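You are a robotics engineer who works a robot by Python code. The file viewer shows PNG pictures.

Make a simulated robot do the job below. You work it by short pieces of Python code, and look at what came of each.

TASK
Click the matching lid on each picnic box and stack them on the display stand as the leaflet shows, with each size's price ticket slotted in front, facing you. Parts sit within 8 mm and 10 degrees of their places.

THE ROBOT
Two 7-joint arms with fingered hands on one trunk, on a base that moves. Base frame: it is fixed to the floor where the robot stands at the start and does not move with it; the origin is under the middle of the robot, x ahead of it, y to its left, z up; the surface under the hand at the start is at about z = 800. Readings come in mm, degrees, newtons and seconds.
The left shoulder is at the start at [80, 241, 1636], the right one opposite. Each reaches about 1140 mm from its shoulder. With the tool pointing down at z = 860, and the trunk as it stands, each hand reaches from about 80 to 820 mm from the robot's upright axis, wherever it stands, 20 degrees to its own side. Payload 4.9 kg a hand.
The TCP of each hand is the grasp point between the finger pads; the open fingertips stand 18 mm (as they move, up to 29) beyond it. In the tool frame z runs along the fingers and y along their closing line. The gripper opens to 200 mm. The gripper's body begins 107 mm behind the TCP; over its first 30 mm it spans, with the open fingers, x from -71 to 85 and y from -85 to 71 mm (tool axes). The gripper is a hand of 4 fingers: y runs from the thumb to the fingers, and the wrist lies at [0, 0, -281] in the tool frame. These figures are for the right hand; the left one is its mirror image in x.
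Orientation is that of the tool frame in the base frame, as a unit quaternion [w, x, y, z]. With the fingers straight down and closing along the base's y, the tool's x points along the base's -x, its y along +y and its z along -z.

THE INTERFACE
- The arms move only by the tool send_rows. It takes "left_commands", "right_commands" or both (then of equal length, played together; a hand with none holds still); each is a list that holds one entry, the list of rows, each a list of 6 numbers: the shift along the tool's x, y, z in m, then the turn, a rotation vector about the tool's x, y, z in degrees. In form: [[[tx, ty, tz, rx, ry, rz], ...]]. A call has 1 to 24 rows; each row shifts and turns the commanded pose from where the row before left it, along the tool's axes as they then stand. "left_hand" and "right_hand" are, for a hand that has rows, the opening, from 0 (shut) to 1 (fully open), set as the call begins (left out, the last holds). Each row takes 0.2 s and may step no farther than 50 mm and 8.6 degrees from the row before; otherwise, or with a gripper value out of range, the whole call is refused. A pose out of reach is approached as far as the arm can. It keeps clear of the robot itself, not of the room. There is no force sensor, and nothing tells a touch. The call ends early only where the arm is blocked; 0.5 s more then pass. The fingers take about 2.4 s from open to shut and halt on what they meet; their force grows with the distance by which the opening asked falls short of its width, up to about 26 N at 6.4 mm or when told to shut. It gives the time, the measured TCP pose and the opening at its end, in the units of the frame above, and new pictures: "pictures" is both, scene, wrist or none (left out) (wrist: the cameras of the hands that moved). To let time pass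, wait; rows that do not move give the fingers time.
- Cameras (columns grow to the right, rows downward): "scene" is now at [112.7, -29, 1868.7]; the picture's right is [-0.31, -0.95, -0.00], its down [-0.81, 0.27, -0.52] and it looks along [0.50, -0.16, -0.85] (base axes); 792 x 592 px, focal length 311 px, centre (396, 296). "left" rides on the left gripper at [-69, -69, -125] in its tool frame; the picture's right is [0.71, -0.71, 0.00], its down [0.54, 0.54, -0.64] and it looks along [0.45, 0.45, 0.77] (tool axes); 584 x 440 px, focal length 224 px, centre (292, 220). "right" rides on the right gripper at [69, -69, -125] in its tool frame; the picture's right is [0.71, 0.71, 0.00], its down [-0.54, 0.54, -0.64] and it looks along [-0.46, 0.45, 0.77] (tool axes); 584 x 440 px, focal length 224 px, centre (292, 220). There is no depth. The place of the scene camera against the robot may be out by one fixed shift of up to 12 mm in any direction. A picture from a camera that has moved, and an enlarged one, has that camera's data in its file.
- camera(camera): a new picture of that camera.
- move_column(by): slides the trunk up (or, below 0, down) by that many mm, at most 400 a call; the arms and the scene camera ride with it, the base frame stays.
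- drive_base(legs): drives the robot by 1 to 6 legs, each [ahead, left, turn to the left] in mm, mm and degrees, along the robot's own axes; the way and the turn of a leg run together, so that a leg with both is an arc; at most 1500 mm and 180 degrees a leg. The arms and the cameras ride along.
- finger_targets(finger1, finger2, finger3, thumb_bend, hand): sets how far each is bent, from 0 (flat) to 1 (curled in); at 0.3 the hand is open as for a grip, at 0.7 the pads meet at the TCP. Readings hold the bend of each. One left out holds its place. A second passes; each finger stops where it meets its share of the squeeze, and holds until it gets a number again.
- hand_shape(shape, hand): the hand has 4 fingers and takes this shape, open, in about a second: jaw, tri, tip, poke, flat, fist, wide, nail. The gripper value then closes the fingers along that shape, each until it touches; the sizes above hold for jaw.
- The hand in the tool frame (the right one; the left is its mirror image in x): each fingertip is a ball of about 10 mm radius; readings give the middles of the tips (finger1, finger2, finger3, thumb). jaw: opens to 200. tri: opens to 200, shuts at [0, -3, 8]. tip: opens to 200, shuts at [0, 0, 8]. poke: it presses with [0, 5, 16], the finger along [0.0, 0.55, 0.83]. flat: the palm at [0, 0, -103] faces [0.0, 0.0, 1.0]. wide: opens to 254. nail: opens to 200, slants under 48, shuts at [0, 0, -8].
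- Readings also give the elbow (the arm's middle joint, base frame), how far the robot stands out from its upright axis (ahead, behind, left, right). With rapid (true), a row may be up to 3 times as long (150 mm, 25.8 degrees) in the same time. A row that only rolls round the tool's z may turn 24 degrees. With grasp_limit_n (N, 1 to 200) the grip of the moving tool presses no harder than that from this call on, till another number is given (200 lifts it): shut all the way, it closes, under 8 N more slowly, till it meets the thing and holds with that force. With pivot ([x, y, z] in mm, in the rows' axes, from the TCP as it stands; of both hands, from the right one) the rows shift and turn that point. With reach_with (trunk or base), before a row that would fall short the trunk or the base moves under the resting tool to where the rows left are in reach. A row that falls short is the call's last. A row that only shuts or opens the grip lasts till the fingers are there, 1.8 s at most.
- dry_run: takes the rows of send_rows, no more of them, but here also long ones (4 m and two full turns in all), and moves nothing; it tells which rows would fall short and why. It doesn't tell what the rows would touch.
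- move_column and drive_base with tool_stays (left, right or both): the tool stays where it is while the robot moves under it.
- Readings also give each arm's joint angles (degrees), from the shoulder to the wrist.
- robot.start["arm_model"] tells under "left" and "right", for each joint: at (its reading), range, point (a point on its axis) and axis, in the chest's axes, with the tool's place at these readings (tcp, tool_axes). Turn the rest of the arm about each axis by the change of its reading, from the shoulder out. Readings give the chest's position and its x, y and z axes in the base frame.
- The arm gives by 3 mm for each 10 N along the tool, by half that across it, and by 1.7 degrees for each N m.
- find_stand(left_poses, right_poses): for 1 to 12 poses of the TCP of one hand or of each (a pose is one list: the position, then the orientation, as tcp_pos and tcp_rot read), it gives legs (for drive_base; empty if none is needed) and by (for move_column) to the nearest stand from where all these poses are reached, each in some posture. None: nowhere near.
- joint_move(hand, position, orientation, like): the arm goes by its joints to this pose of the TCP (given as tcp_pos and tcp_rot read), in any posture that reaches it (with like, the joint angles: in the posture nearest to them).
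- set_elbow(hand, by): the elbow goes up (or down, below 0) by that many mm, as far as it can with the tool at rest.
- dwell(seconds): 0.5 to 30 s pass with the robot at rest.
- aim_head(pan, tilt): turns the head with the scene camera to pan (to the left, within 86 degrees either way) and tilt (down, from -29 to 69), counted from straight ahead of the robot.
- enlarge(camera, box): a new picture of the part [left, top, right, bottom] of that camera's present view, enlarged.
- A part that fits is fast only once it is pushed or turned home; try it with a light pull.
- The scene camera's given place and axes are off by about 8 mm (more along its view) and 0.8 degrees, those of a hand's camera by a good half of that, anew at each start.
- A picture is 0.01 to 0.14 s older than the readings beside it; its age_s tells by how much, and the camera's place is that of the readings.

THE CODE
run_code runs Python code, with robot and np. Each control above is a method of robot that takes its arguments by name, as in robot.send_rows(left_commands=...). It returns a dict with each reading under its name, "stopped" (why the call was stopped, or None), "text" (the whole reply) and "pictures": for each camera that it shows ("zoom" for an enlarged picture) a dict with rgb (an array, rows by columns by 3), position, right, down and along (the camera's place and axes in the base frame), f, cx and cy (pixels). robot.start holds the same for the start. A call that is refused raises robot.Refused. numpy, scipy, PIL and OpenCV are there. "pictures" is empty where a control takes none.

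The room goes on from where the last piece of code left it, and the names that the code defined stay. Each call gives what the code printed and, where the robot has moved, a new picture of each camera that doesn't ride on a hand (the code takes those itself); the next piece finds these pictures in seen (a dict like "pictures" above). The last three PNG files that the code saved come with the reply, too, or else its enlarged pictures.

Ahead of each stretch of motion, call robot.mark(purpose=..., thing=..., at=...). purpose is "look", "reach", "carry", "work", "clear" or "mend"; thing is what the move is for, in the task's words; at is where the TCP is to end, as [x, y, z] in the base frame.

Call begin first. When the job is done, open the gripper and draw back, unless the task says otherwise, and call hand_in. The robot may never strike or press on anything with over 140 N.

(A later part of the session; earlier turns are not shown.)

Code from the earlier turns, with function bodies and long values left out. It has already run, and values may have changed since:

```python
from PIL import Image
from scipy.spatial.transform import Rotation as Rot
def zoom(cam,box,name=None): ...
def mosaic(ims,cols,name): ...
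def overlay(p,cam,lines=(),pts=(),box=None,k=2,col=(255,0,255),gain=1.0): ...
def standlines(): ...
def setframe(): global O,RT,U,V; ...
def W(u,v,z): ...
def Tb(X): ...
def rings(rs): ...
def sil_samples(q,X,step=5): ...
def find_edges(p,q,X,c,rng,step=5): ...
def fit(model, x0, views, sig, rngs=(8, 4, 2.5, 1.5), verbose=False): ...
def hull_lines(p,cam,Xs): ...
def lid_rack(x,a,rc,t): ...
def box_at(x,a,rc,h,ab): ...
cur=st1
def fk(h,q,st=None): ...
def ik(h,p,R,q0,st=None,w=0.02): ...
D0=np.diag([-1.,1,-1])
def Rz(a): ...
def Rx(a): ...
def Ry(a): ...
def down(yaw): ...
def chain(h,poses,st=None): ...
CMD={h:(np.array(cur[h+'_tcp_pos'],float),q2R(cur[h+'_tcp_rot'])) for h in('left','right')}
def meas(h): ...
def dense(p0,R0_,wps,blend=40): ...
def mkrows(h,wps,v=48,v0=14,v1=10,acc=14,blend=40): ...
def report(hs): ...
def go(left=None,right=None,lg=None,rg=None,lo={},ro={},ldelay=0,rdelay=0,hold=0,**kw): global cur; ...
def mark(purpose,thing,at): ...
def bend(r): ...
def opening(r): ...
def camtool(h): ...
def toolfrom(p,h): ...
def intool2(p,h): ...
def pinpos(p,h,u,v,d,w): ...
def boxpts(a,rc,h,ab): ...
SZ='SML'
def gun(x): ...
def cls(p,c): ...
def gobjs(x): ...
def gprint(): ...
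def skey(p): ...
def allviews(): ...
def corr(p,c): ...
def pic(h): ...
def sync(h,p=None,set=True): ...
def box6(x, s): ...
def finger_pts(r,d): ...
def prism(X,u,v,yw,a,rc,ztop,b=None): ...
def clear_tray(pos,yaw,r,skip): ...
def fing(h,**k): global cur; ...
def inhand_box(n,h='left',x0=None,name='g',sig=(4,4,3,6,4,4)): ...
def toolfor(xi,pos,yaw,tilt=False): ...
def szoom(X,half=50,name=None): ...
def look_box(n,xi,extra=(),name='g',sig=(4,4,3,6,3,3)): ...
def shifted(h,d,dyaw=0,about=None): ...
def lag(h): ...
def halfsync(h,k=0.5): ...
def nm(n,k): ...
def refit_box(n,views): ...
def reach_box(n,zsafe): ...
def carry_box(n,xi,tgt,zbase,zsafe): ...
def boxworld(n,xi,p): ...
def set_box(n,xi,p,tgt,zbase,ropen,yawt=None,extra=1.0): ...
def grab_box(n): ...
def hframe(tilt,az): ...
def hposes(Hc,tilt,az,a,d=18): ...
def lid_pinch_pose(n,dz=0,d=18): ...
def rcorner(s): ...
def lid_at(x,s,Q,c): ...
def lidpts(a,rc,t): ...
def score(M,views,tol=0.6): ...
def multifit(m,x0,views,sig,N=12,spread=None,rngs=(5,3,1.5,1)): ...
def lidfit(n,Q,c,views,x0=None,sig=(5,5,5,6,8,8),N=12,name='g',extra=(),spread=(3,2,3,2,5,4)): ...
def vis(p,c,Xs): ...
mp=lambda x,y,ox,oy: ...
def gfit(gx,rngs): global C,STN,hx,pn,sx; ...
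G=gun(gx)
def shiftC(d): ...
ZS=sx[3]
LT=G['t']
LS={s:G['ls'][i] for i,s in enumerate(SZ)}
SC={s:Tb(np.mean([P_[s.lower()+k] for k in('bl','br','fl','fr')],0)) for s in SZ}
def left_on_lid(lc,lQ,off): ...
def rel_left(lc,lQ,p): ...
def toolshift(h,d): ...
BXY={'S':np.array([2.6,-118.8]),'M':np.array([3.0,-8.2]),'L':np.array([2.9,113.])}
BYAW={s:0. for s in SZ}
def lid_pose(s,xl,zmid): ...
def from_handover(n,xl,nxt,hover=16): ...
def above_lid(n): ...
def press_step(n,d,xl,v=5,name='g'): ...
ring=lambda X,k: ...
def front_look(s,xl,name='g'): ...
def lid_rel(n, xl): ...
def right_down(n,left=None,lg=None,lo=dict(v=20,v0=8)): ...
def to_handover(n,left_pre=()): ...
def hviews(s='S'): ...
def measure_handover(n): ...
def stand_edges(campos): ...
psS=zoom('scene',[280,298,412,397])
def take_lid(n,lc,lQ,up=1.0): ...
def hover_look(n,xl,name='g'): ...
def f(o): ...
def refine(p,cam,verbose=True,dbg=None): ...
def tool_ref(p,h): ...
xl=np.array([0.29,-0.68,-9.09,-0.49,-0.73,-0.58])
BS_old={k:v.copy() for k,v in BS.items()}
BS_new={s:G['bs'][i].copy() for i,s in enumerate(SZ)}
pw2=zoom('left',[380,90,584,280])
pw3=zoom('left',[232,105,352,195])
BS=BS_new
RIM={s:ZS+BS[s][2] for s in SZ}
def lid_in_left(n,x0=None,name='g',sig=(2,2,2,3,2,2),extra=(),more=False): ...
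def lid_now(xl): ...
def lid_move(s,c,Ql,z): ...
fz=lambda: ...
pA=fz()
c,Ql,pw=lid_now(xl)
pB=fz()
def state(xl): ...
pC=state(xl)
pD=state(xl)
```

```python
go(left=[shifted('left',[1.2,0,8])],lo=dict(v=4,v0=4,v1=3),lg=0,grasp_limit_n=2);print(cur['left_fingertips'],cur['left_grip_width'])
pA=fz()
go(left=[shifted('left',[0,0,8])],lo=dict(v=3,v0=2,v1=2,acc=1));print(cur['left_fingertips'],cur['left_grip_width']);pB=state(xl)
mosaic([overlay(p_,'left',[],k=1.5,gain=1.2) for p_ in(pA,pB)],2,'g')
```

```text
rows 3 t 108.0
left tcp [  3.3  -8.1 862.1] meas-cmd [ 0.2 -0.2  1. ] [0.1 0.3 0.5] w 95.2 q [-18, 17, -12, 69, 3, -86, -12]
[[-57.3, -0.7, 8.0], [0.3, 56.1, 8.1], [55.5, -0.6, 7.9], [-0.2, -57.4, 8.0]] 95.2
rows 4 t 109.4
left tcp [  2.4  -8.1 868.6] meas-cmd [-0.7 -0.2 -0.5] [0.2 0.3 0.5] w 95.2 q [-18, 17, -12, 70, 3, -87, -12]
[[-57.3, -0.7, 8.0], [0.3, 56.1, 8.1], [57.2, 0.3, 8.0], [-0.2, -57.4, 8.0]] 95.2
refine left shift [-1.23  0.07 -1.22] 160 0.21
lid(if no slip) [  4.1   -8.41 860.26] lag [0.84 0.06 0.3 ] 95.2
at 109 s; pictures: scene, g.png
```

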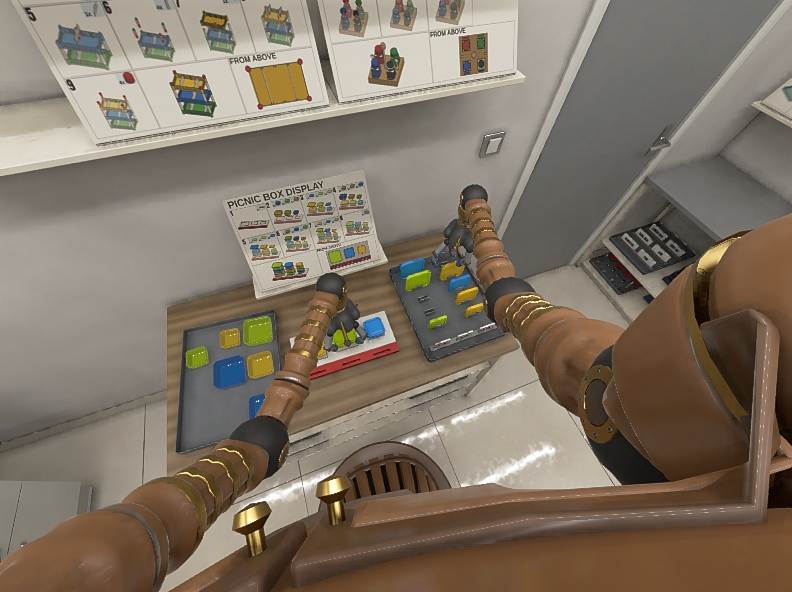

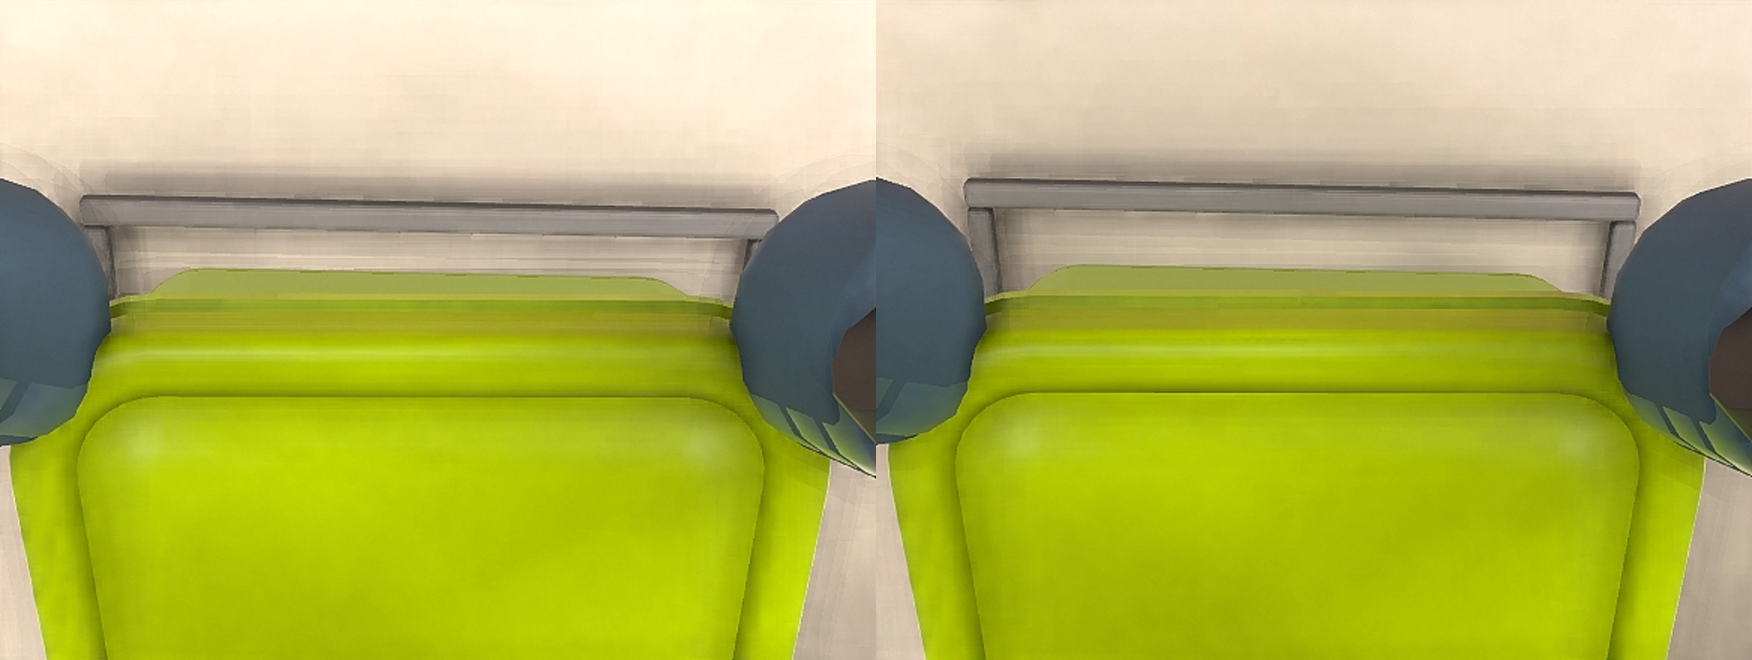

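```python
go(left=[shifted('left',[-1.1,.8,-4],-.4),shifted('left',[-1.1,.8,-8.3],-.4)],lo=dict(v=3,v0=3,v1=2,acc=2,blend=1));pB=state(xl)
mark('clear','medium green lid',shifted('left',[0,0,50])[0])
go(left=[],hold=1,lg=opening(66),grasp_limit_n=200)
right_down('yL',left=[shifted('left',[0,0,55])])
pw=zoom('left',[60,0,524,350]);refine(pw,'left');pwM=pw
to_handover('yL',[(W(8,-70,990),down(-138))])
lc,lQ,views=measure_handover('yL')
psS=zoom('scene',[280,298,412,397]);refine(psS,'scene')
def lid_flat(x,s): return lidpts(*LS[s],LT)@(RT@Rx(x[4])@Ry(x[5])@Rz(x[3])).T+W(*x[:3])
def stack_model(n,x,zb,dl=None):
    s=n[1];return np.vstack([lid_flat(x,s),box6([x[0],x[1],zb+BS[s][2],x[3],0,0],s)])
LIDZ={}
for n in('bS','gM'):
    s=n[1];m=lambda x:[(n[0].upper(),stack_model(n,x,ZS))]
    x,e=fit(m,[*SC[s][:2],RIM[s]+1,0,0,0],[(pwM,'left'),(psS,'scene')],[3,3,3,3,.5,.5],rngs=(3,2,1));print(n,x,e,'over rim',x[2]-RIM[s]);LIDZ[s]=x
mosaic([overlay(p_,c,hull_lines(p_,c,[stack_model(n,LIDZ[n[1]],ZS) for n in('bS','gM')]),k=k) for p_,c,k in((pwM,'left',1.35),(psS,'scene',1))],2,'g0')
```

```text
rows 4 t 110.5
left tcp [  1.5  -7.4 861.5] meas-cmd [-0.5 -0.2  0.7] [0.2 0.3 0.4] w 95.2 q [-18, 17, -12, 69, 3, -86, -13]
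refine left shift [ 0.83 -0.9   0.59] 162 0.2
lid(if no slip) [  2.36  -7.13 852.94] lag [0.22 0.55 1.28] 95.2
rows 1 t 111.8
left tcp [  1.4  -6.7 860.1] meas-cmd [-0.6  0.5 -0.7] [0.2 0.3 0.4] w 111.5 q [-18, 17, -12, 69, 3, -86, -13]
yL lid was [ 134.8  -489.38    1.3 ] now [ 134.9  -489.05  856.69    1.33   -0.06] (62, 0.05)
rows 5 t 113.5
left tcp [  2.6  -6.3 915.4] meas-cmd [ 0.6  0.8 -0.4] [0.2 0.3 0.4] w 111.5 q [-18, 16, -12, 78, 3, -94, -13]
right tcp [ 135.  -489.9  898. ] meas-cmd [ 0.2 -0.7  0.9] [-0.1 -0.2  0.1] w 69.6 q [27, 38, -16, 40, 10, -77, -20]
lag [ 0.54  0.52 -0.57]
right bend [0.41, 0.72, 0.41, 0.7] tips [[80.8, -0.6, 9.4], [-0.1, 6.6, 6.0], [-80.4, 0.5, 9.2], [-0.3, -11.9, 9.0]] w 67.5 None
refine left shift [ 0.53 -0.09  0.67] 269 0.27
rows 20 t 119.9
left tcp [  26.1 -133.6 1034.1] meas-cmd [ 1.1 -1.  -2. ] [0.5 0.4 0.2] w 132.9 q [-16, 21, -2, 75, 47, -90, -38]
right tcp [   6.7 -198.8 1027.6] meas-cmd [-0.5  0.4  1.1] [ 0.1 -0.   0.2] w 67.4 q [6, 6, 17, 90, 52, -102, 88]
left_fingertips : [[-76.1, 0.8, 7.2], [-0.2, 75.8, 7.6], [77.0, -0.2, 8.5], [0.4, -76.7, 8.1]]
right_fingertips : [[80.8, -0.6, 9.4], [0.8, 4.7, 4.1], [-80.4, 0.5, 9.2], [-0.4, -11.1, 8.9]]
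   225.8 [-0.88  0.87 -3.08  0.43 -1.63  1.31] (207, 0.27)
   224.6 [-0.79  1.06 -3.29  0.35 -1.73  1.18] (206, 0.26)
   224.1 [-0.77  1.15 -3.36  0.29 -1.76  1.13] (207, 0.22)
lid in left hand (l,-e,n) [ -2.52  -0.27 -56.66] angles z,x,y [-0.04 -2.06  1.3 ]
refine scene shift [ 1.02 -0.17 -1.15] 408 0.22
bS [   0.03 -118.13  850.51    1.76   -0.03   -0.05] (115, 0.18) over rim 0.39428675132035096
gM [  2.28  -6.9  855.19   0.27  -0.05  -0.42] (194, 0.15) over rim 1.0237495624676285
at 120 s; pictures: scene, g.png, g0.png
```

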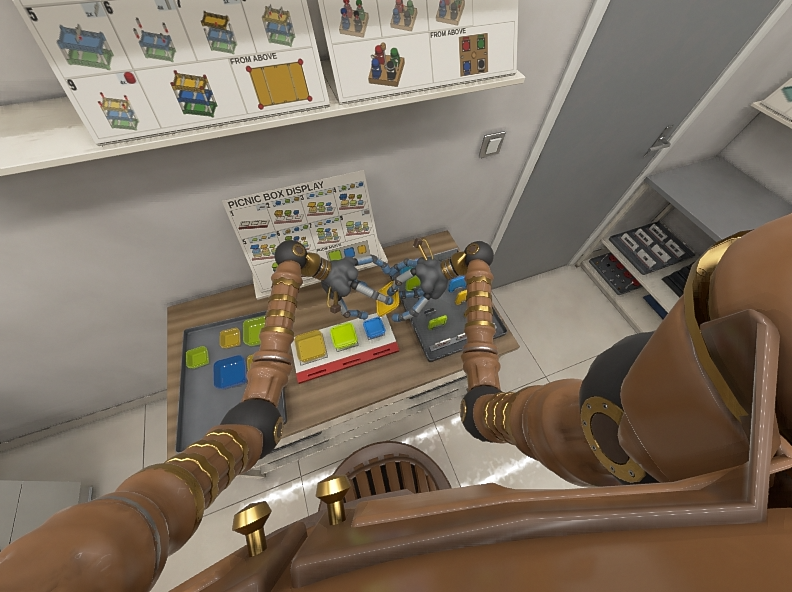

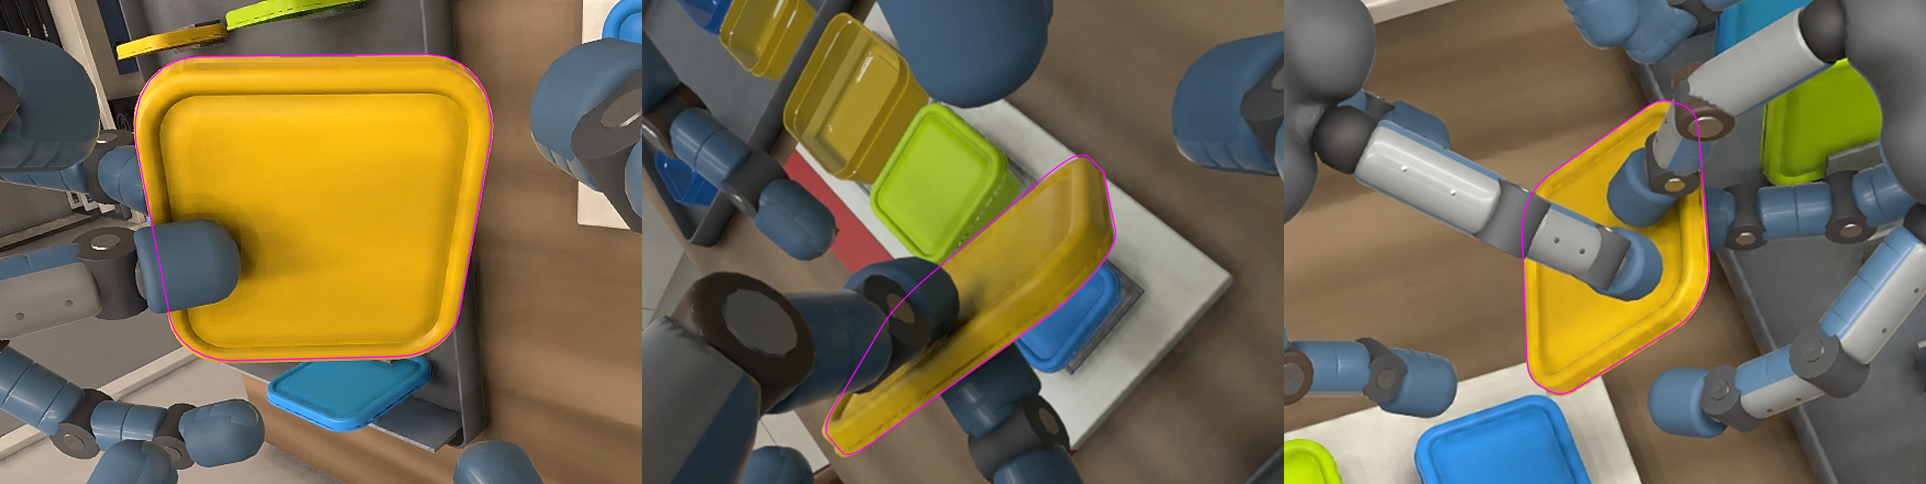

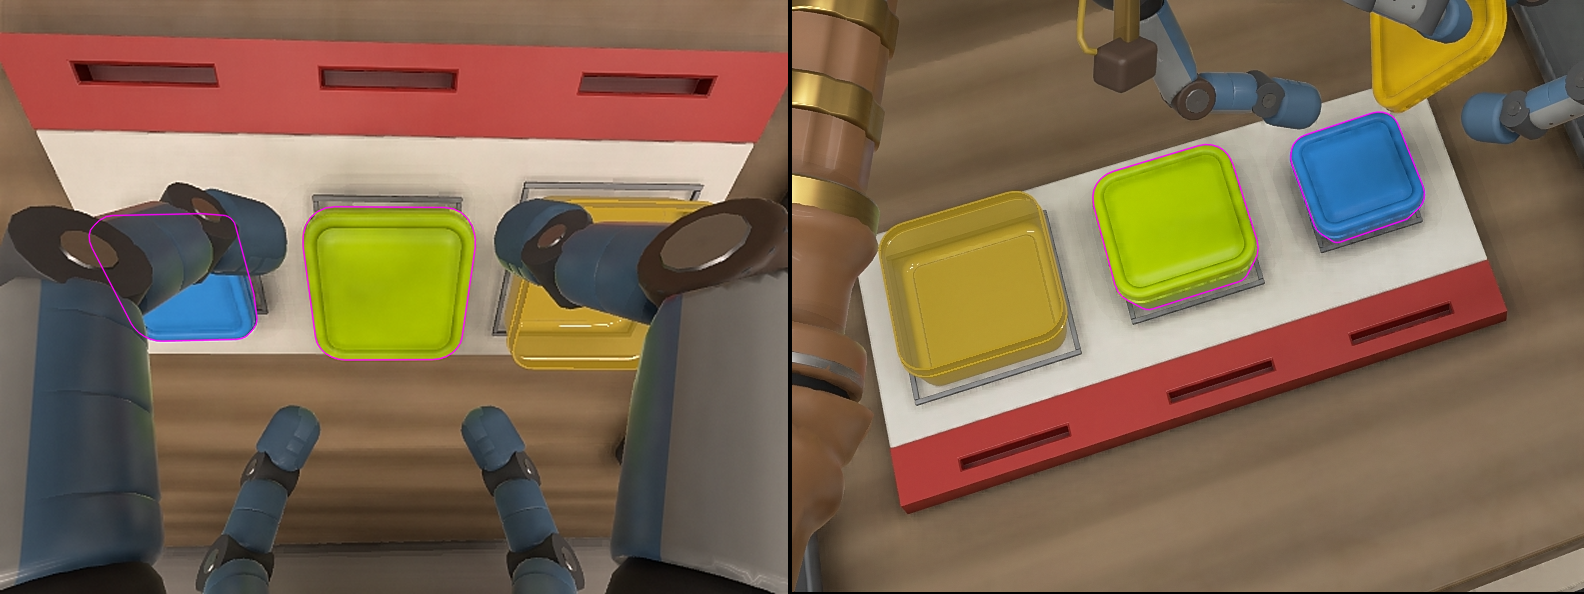

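```python
xl=take_lid('yL',lc,lQ,1.2)
from_handover('yL',xl,above_lid('gS'),hover=11)
def box_under(n,pw,name='g',xl=None):
    s=n[1];x,e=fit(lambda x:[(n[0].upper(),box6(x,s))],[*BXY[s],RIM[s],BYAW[s],0,0],[(pw,'left')],[1.5,1.5,.2,2,.1,.1],rngs=(2,1.5,1));print('box under',x,e,'prior',BXY[s],BYAW[s])
    return x,e
def hover_look(n,xl,name='g'):
    s=n[1];c,Ql,pw=lid_now(xl);print('lid',Tb(c),Rot.from_matrix(RT.T@Ql).as_euler('zxy',degrees=True));xb,e=box_under(n,pw)
    t,R=tool_ref(pw,'left');Xl=lid_at(xl,s,R@D0@Rz(135),t)
    Image.fromarray(overlay(pw,'left',hull_lines(pw,'left',[Xl,box6([*BXY[s],RIM[s],BYAW[s],0,0],s)])+standlines(),k=2,gain=1.1)).save(name+'.png')
    return c,Ql,pw,xb
c,Ql,pw,xb=hover_look('yL',xl)
```

```text
rows 5 t 121.2
left tcp [  15.3 -164.7 1002.9] meas-cmd [-0.5 -0.3 -0.8] [0.  0.1 0. ] w 132.9 q [-19, 22, -2, 67, 49, -86, -40]
yL lid in left [-0.02 -0.9  -8.07 -0.38 -0.34 -0.33] (99, 0.06) | at [  14.6  -170.59  998.4 ] yaw,tilts [-22.8  -46.42  17.72]
rows 1 t 121.7
left tcp [  14.5 -164.5 1005.9] meas-cmd [-1.5 -0.7  0.5] [0.1 0.1 0.2] w 132.9 q [-18, 22, -2, 68, 49, -86, -40]
rows 1 t 123.2
left tcp [  14.3 -164.5 1005.4] meas-cmd [-1.7 -0.7 -0. ] [0.2 0.  0. ] w 109.1 q [-19, 22, -2, 68, 49, -86, -40]
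[[-63.8, 0.6, 8.4], [-0.5, 64.6, 7.4], [65.3, -0.3, 8.9], [0.3, -64.2, 8.1]]
right bend [0.41, 0.65, 0.41, 0.65] tips [[80.8, -0.6, 9.4], [-0.3, 22.0, 8.3], [-80.4, 0.5, 9.2], [0.3, -23.0, 8.9]] w 69.7 None
yL lid in left [ 0.49  0.1  -9.47 -0.27 -0.2  -0.31] (80, 0.04) | at [  13.43 -170.98  997.47] yaw,tilts [-22.82 -46.17  17.76]
rows 20 t 129.0
left tcp [  1.5 111.2 877.9] meas-cmd [-1.2 -0.8 -1.1] [-0.3  0.1  0. ] w 109.0 q [-9, 9, -7, 81, 1, -90, -27]
right tcp [ -55.1 -344.1  935.1] meas-cmd [-0.8  0.   0.1] [-0.1 -0.2 -0. ] w 69.6 q [42, 3, -30, 96, 2, -99, -15]
refine left shift [ 1.45 -0.33 -0.29] 112 0.26
lid [  2.86 111.84 868.3 ] [-0.31 -0.5  -0.35]
box under [  3.26 112.48 858.5   -0.06   0.     0.  ] (32, 0.03) prior [  3.1 112.1] -0.2
at 129 s; pictures: scene, g0.png, g.png
```

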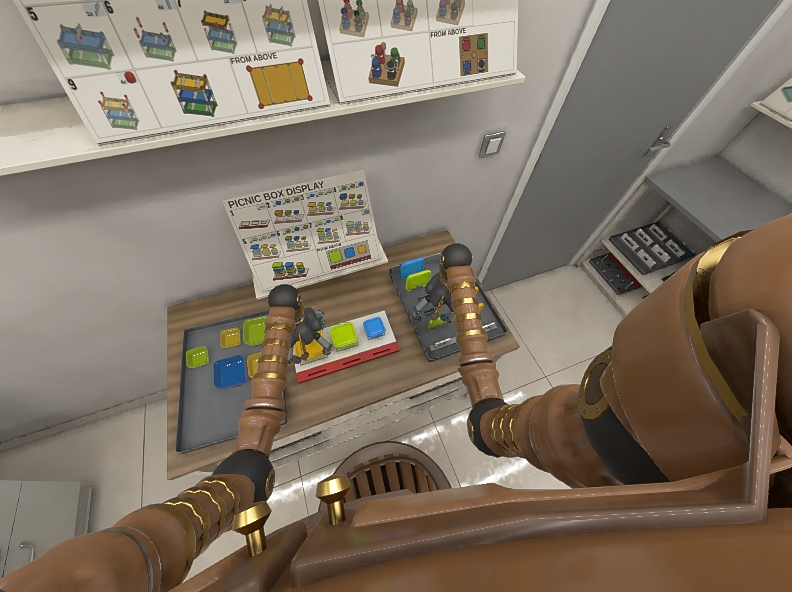

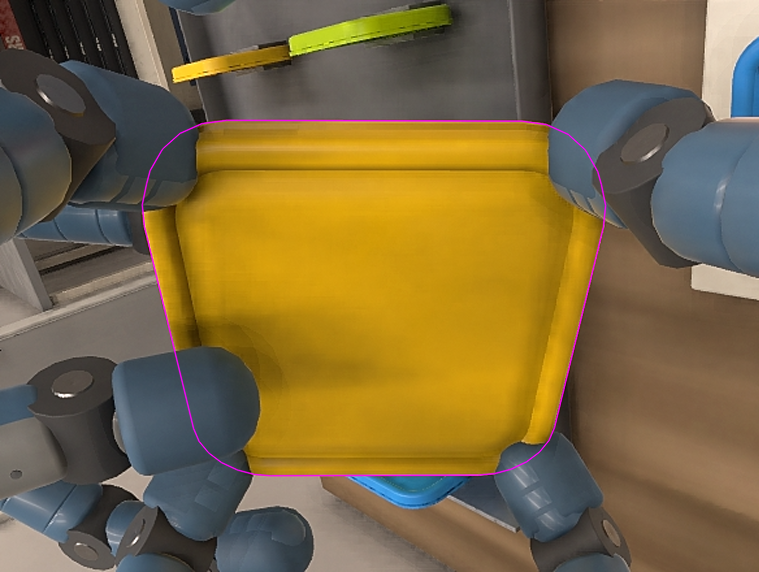

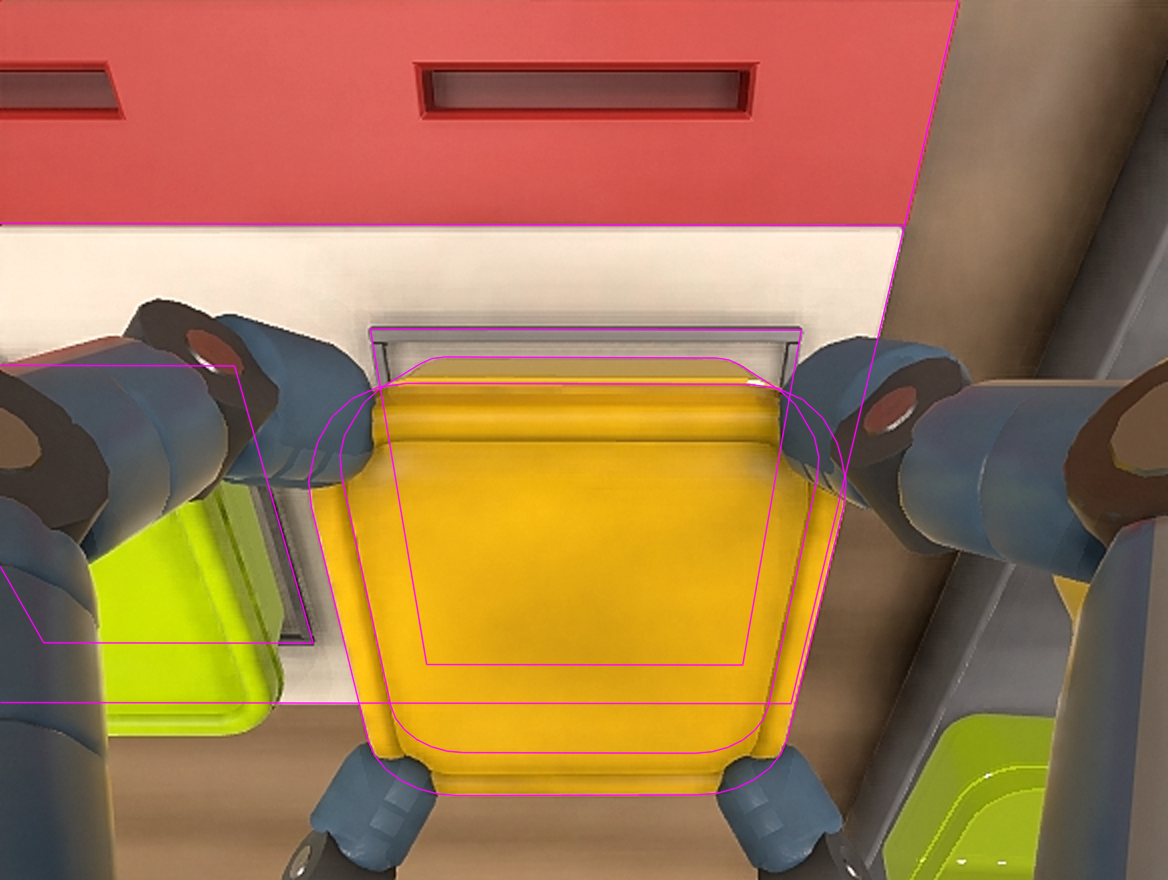

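```python
BXY['L']=np.array([3.2,112.3]);BYAW['L']=-.1;CMD['left']=tool_ref(pw,'left')
fzs=lambda s:zoom('left',{'S':[232,112,352,202],'M':[222,100,362,205],'L':[212,88,372,208]}[s])
mark('carry','large yellow lid',lid_move('L',c,Ql,RIM['L']+1)[0])
go(left=[lid_move('L',c,Ql,RIM['L']+6.5),lid_move('L',c,Ql,RIM['L']+0.8)],lo=dict(v=2.5,v0=2.5,v1=2,acc=2,blend=1),lg=0,grasp_limit_n=2);print(cur['left_fingertips'])
state(xl);pA=fzs('L')
mark('work','large yellow lid',shifted('left',[0,0,6])[0])
go(left=[shifted('left',[0,0,6])],lo=dict(v=3,v0=2,v1=2,acc=1));state(xl);pB=fzs('L')
mosaic([overlay(p_,'left',[],k=1.5,gain=1.1) for p_ in(pA,pB)],2,'g')
```

```text
rows 4 t 130.3
left tcp [  2.5 112.4 869.7] meas-cmd [-0.2  0.2  0.9] [-0.   0.1  0.1] w 111.5 q [-9, 10, -7, 79, 1, -89, -27]
[[-65.6, 0.3, 7.7], [-0.4, 66.4, 8.4], [66.5, 1.2, 7.4], [-0.2, -65.7, 7.8]]
refine left shift [ 0.68  0.34 -0.03] 109 0.24
lid(if no slip) [  3.17 112.13 859.97] lag [-0.04 -0.18  0.67] 111.5
rows 3 t 131.2
left tcp [  2.1 112.1 874.5] meas-cmd [-0.7 -0.1 -0.3] [-0.   0.1  0.1] w 112.0 q [-9, 10, -7, 80, 1, -90, -27]
refine left shift [ 0.4   0.46 -0.17] 109 0.27
lid(if no slip) [  3.09 111.91 865.38] lag [-0.1  -0.4   0.08] 112.0
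at 131 s; pictures: scene, g.png
```

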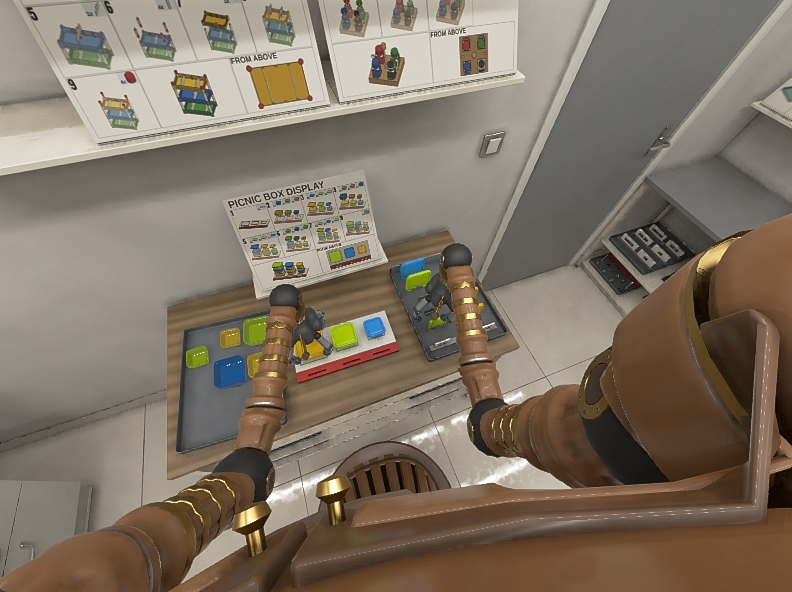

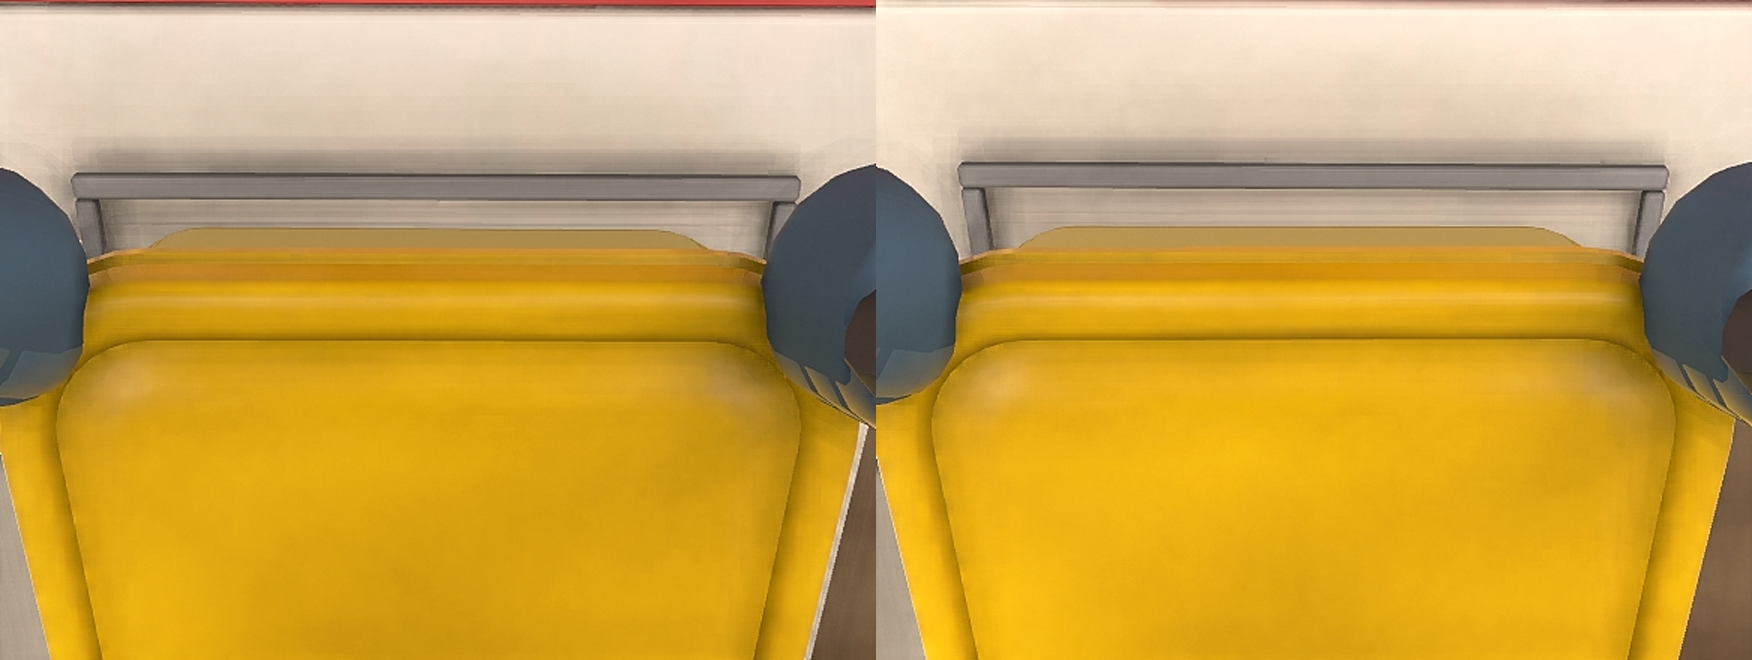

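```python
go(left=[shifted('left',[0,0,-5.7])],lo=dict(v=2.5,v0=2.5,v1=2,acc=1));state(xl)
go(left=[],hold=1,lg=opening(73),grasp_limit_n=200)
mark('reach','large yellow lid',W(*BXY['L'],871.5))
p0,R0_=CMD['left']
go(left=[(p0+[0,0,22],R0_),(p0+[0,0,24],down(-90))],lo=dict(v=30,v0=10,v1=14,acc=10,blend=8))
go(left=[],hold=1,lg=opening(64));print(cur['left_fingertips'])
pw=zoom('left',[120,20,464,280]);refine(pw,'left')
m=lambda x:[('Y',stack_model('yL',x,ZS))]
x,e=fit(m,[*BXY['L'],RIM['L']+1,0,0,0],[(pw,'left')],[2,2,1,2,.3,.3],rngs=(3,2,1));print(x,e,Tb(tool_ref(pw,'left')[0]))
Image.fromarray(overlay(pw,'left',hull_lines(pw,'left',[m(x)[0][1]])+standlines(),k=2,gain=1.1)).save('g.png')
```

```text
rows 3 t 132.0
left tcp [  2.4 111.7 869. ] meas-cmd [-0.4 -0.5 -0.1] [-0.   0.1  0.1] w 112.0 q [-9, 10, -7, 79, 1, -89, -27]
refine left shift [-0.59  0.68 -0.79] 105 0.22
lid(if no slip) [  3.48 112.04 860.56] lag [ 0.29 -0.28  0.96] 112.0
rows 1 t 133.3
left tcp [  2.2 111.7 868.7] meas-cmd [-0.6 -0.5 -0.4] [-0.   0.1  0.1] w 125.8 q [-9, 10, -7, 79, 1, -89, -27]
rows 12 t 136.0
left tcp [  3.3 112.2 893.7] meas-cmd [ 0.5 -0.   0.6] [ 0.3  0.2 -0.1] w 126.1 q [-12, 9, -3, 83, 0, -92, 18]
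rows 1 t 137.0
left tcp [  3.2 112.2 893.7] meas-cmd [0.4 0.1 0.6] [ 0.3  0.2 -0.2] w 107.4 q [-12, 9, -3, 83, 0, -92, 17]
[[-63.0, -0.2, 7.9], [0.3, 63.1, 8.2], [63.9, 0.1, 7.9], [0.1, -63.7, 7.7]]
refine left shift [ 0.31 -0.1  -0.28] 114 0.24
[  3.45 111.74 860.37   0.16   0.09  -0.02] (113, 0.08) [  3.46 111.31 894.08]
at 137 s; pictures: scene, g.png
```

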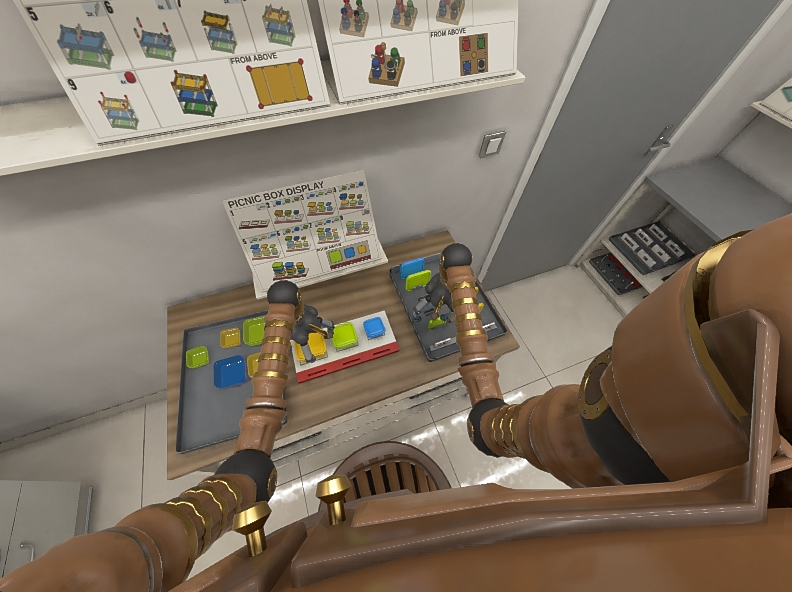

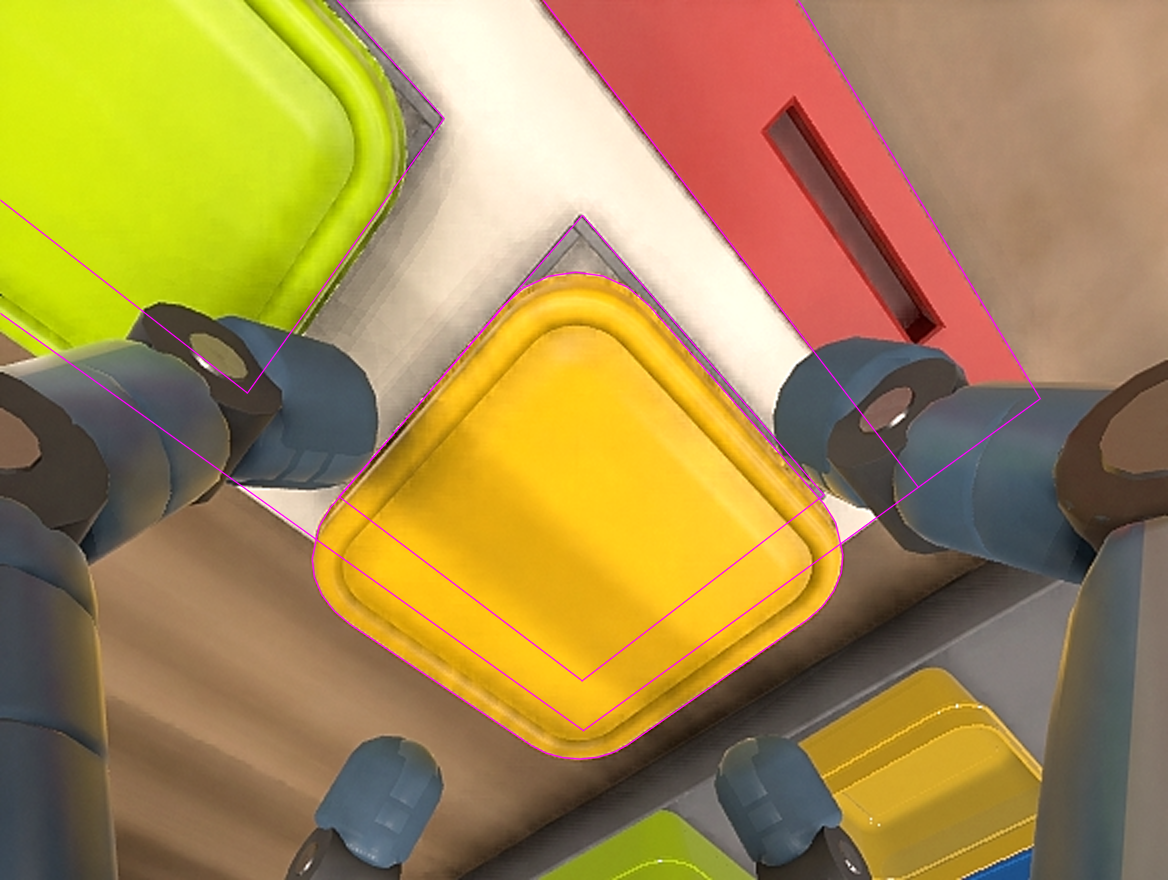

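```python
CMD['left']=tool_ref(pw,'left')
go(left=[(W(x[0],x[1]+.2,871.0),down(-90))],lo=dict(v=8,v0=8,v1=3,acc=3));print(lag('left'))
go(left=[],hold=1,lg=0,grasp_limit_n=2);print(cur['left_fingertips'])
pA=zoom('left',[222,80,362,185]);sA=szoom(W(-40,112,845),18)
mark('work','large yellow lid',shifted('left',[0,0,7])[0])
go(left=[shifted('left',[0,0,7])],lo=dict(v=3,v0=2,v1=2,acc=1));print(cur['left_fingertips'])
pB=zoom('left',[222,80,362,185]);sB=szoom(W(-40,112,845),18)
mosaic([overlay(p_,'left',[],k=1.35,gain=1.) for p_ in(pA,pB)]+[sA['rgb'],sB['rgb']],2,'g')
```

```text
rows 4 t 138.3
left tcp [  2.5 112.8 869.9] meas-cmd [-0.9  0.9 -1.1] [-0.3 -0.   0.3] w 107.4 q [-12, 9, -3, 80, 1, -89, 18]
[-0.31  0.64 -0.02]
rows 1 t 139.3
left tcp [  2.3 112.8 869.7] meas-cmd [-1.1  0.8 -1.3] [-0.3 -0.   0.3] w 99.9 q [-12, 9, -3, 80, 1, -89, 18]
[[-59.1, -0.1, 8.2], [-0.2, 59.2, 7.9], [59.4, 0.4, 7.4], [-0.3, -59.1, 8.0]]
rows 3 t 140.4
left tcp [  2.9 112.6 875.2] meas-cmd [-0.6  0.6 -2.8] [-0.3 -0.   0.3] w 99.8 q [-12, 9, -3, 81, 1, -90, 18]
[[-59.1, -0.1, 8.2], [-0.2, 59.2, 7.9], [59.4, 0.4, 7.4], [-0.3, -59.1, 8.0]]
at 140 s; pictures: scene, g.png
```

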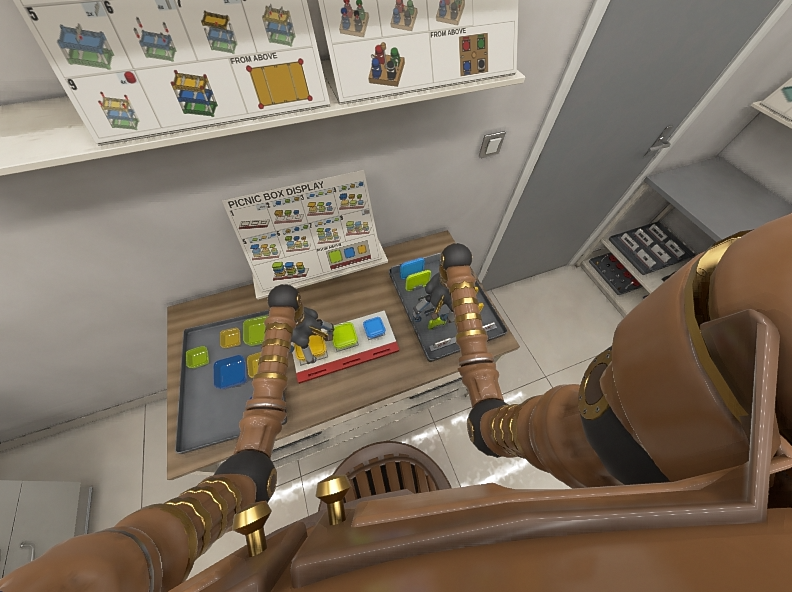

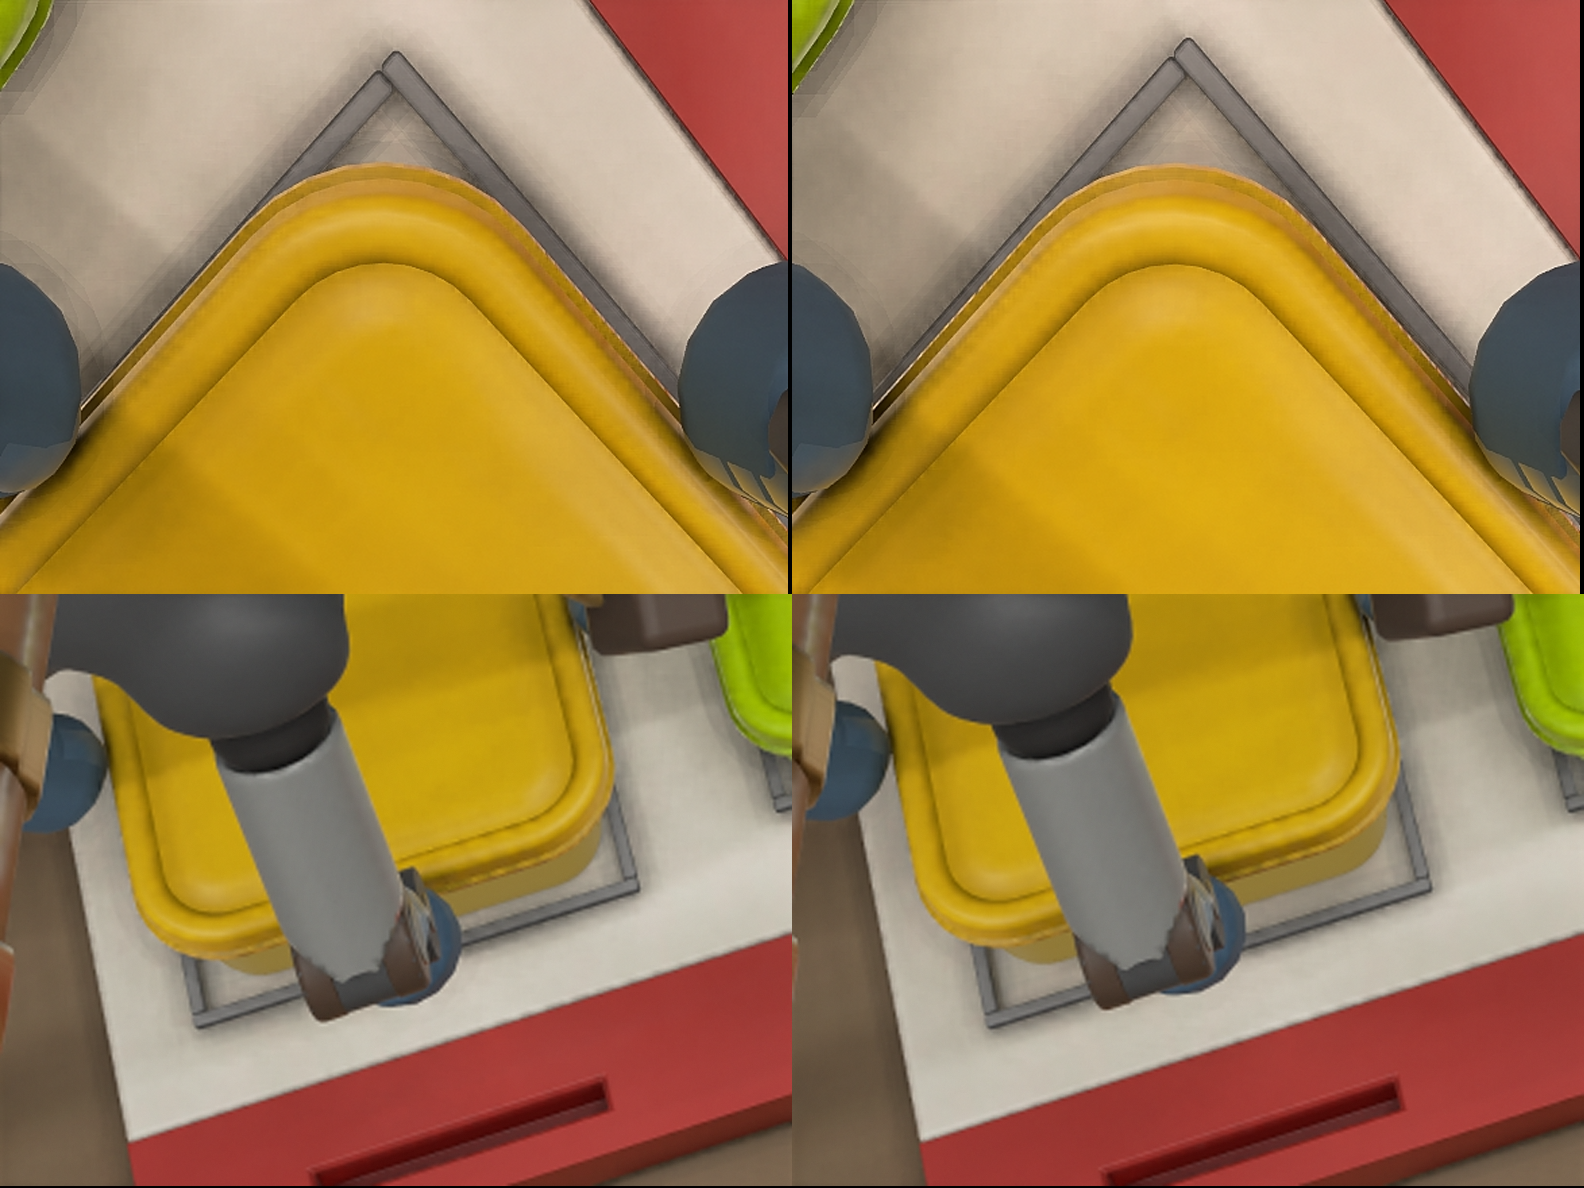

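```python
x_before=x.copy()
mark('work','large yellow lid',shifted('left',[0,0,-7])[0])
go(left=[shifted('left',[0,0.4,-7]),shifted('left',[-1.8,0.4,-18])],lo=dict(v=3.5,v0=3,v1=2,acc=1,blend=1),lg=0,grasp_limit_n=200);print('lag',lag('left'),cur['left_fingertips'])
pC=zoom('left',[222,80,362,185])
go(left=[shifted('left',[1.8,0,10])],lo=dict(v=5,v0=5,v1=3));print('lag',lag('left'))
mark('clear','large yellow lid',shifted('left',[0,0,25])[0])
go(left=[],hold=1,lg=opening(64))
go(left=[(W(3.4,112,894),down(-90))],lo=dict(v=10,v0=8,v1=5,acc=4))
pw=zoom('left',[120,20,464,280]);refine(pw,'left')
x,e=fit(m,[*BXY['L'],RIM['L']+1,0,0,0],[(pw,'left')],[2,2,1,2,.3,.3],rngs=(3,2,1));print(x_before,x,e,Tb(tool_ref(pw,'left')[0]))
Image.fromarray(overlay(pw,'left',hull_lines(pw,'left',[m(x)[0][1]])+standlines(),k=2,gain=1.1)).save('g.png')
```

```text
rows 6 t 142.1
left tcp [ -2.5 119.2 865.9] meas-cmd [-4.1  6.9  5.9] [ 0.3 -0.2  0.6] w 77.1 q [-12, 9, -3, 79, 0, -88, 18]
lag [-3.61  6.29  5.63] [[-18.2, 0.3, -6.2], [0.1, 17.7, -6.7], [47.3, 5.3, 5.0], [0.5, -49.2, 6.7]]
rows 3 t 143.1
left tcp [  0.5 116.5 871.1] meas-cmd [-2.9  4.1  1.1] [0.  0.  0.6] w 72.4 q [-12, 9, -3, 80, 0, -89, 18]
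lag [-2.9   4.35  1.86]
rows 1 t 145.2
left tcp [  2.1 111.6 868.7] meas-cmd [-1.4 -0.8 -1.3] [-0.3 -0.2  0.4] w 108.2 q [-12, 9, -3, 80, 1, -89, 17]
rows 4 t 146.4
left tcp [  1.6 112.5 892.7] meas-cmd [-1.8  0.5 -1.3] [-0.3 -0.2  0.4] w 108.1 q [-12, 9, -3, 84, 1, -92, 18]
refine: few edges
[  3.45 111.74 860.37   0.16   0.09  -0.02] [  6.02 108.27 859.53  -0.1    0.08   0.01] (107, 0.08) [  1.8  112.12 892.91]
at 146 s; pictures: scene, g.png
```

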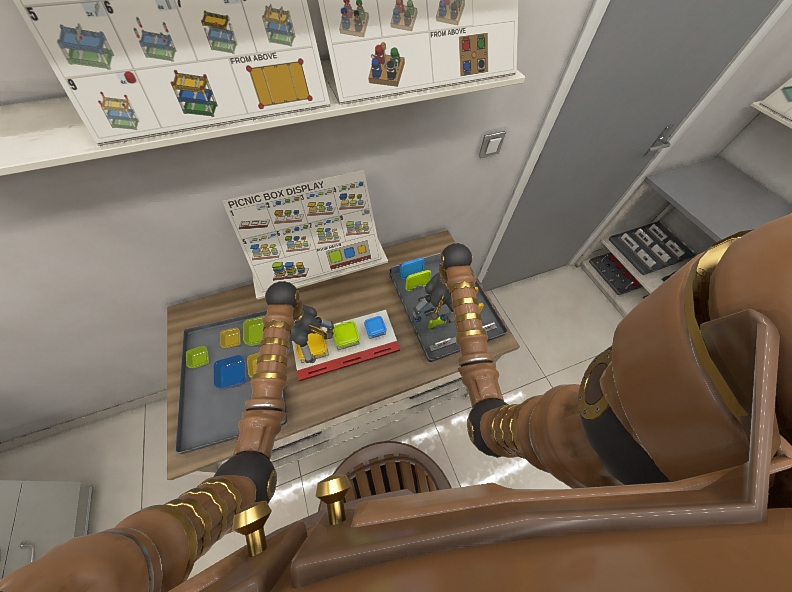

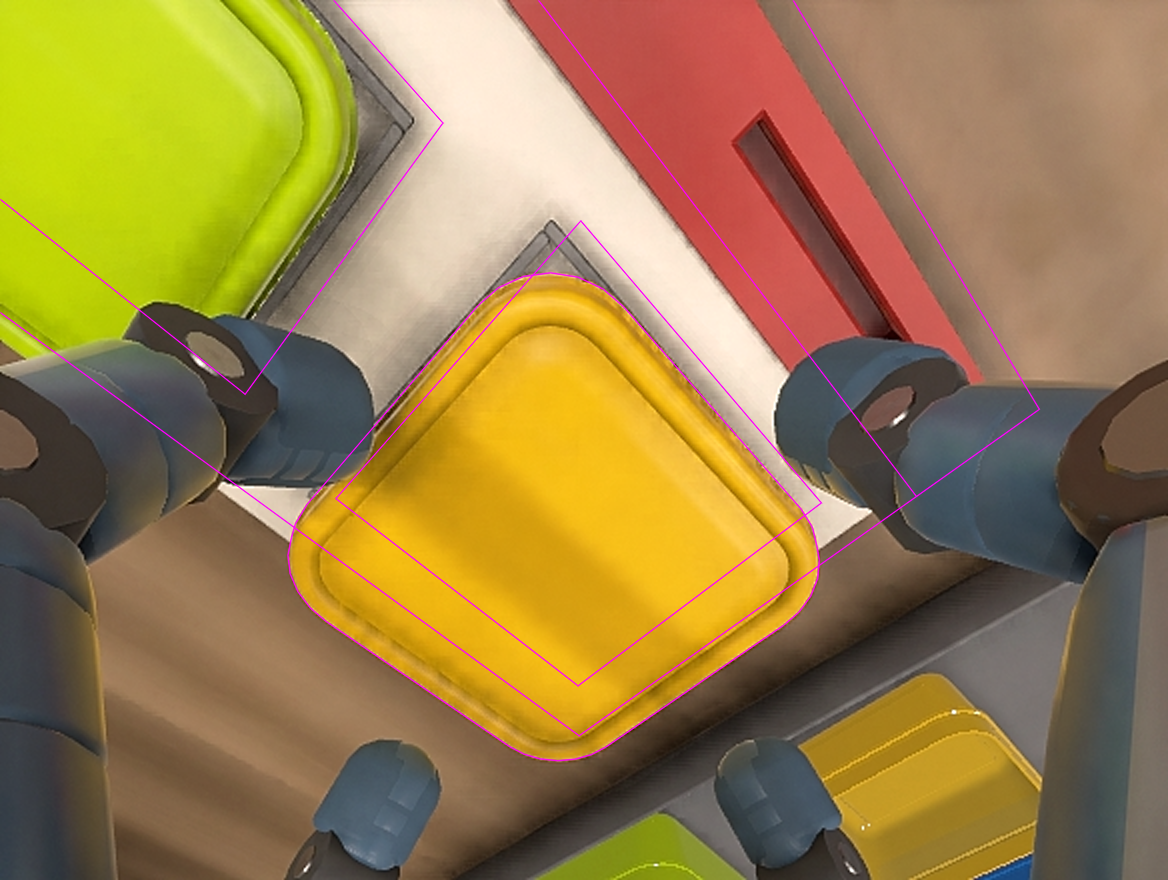

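```python
psS=zoom('scene',[280,295,412,394]);pw1=zoom('left',[0,0,400,300])
Image.fromarray(overlay(psS,'scene',standlines(),k=1.5)).save('g.png');Image.fromarray(overlay(pw1,'left',standlines(),k=2)).save('g0.png')
```

```text
at 146 s; pictures: g.png, g0.png
```

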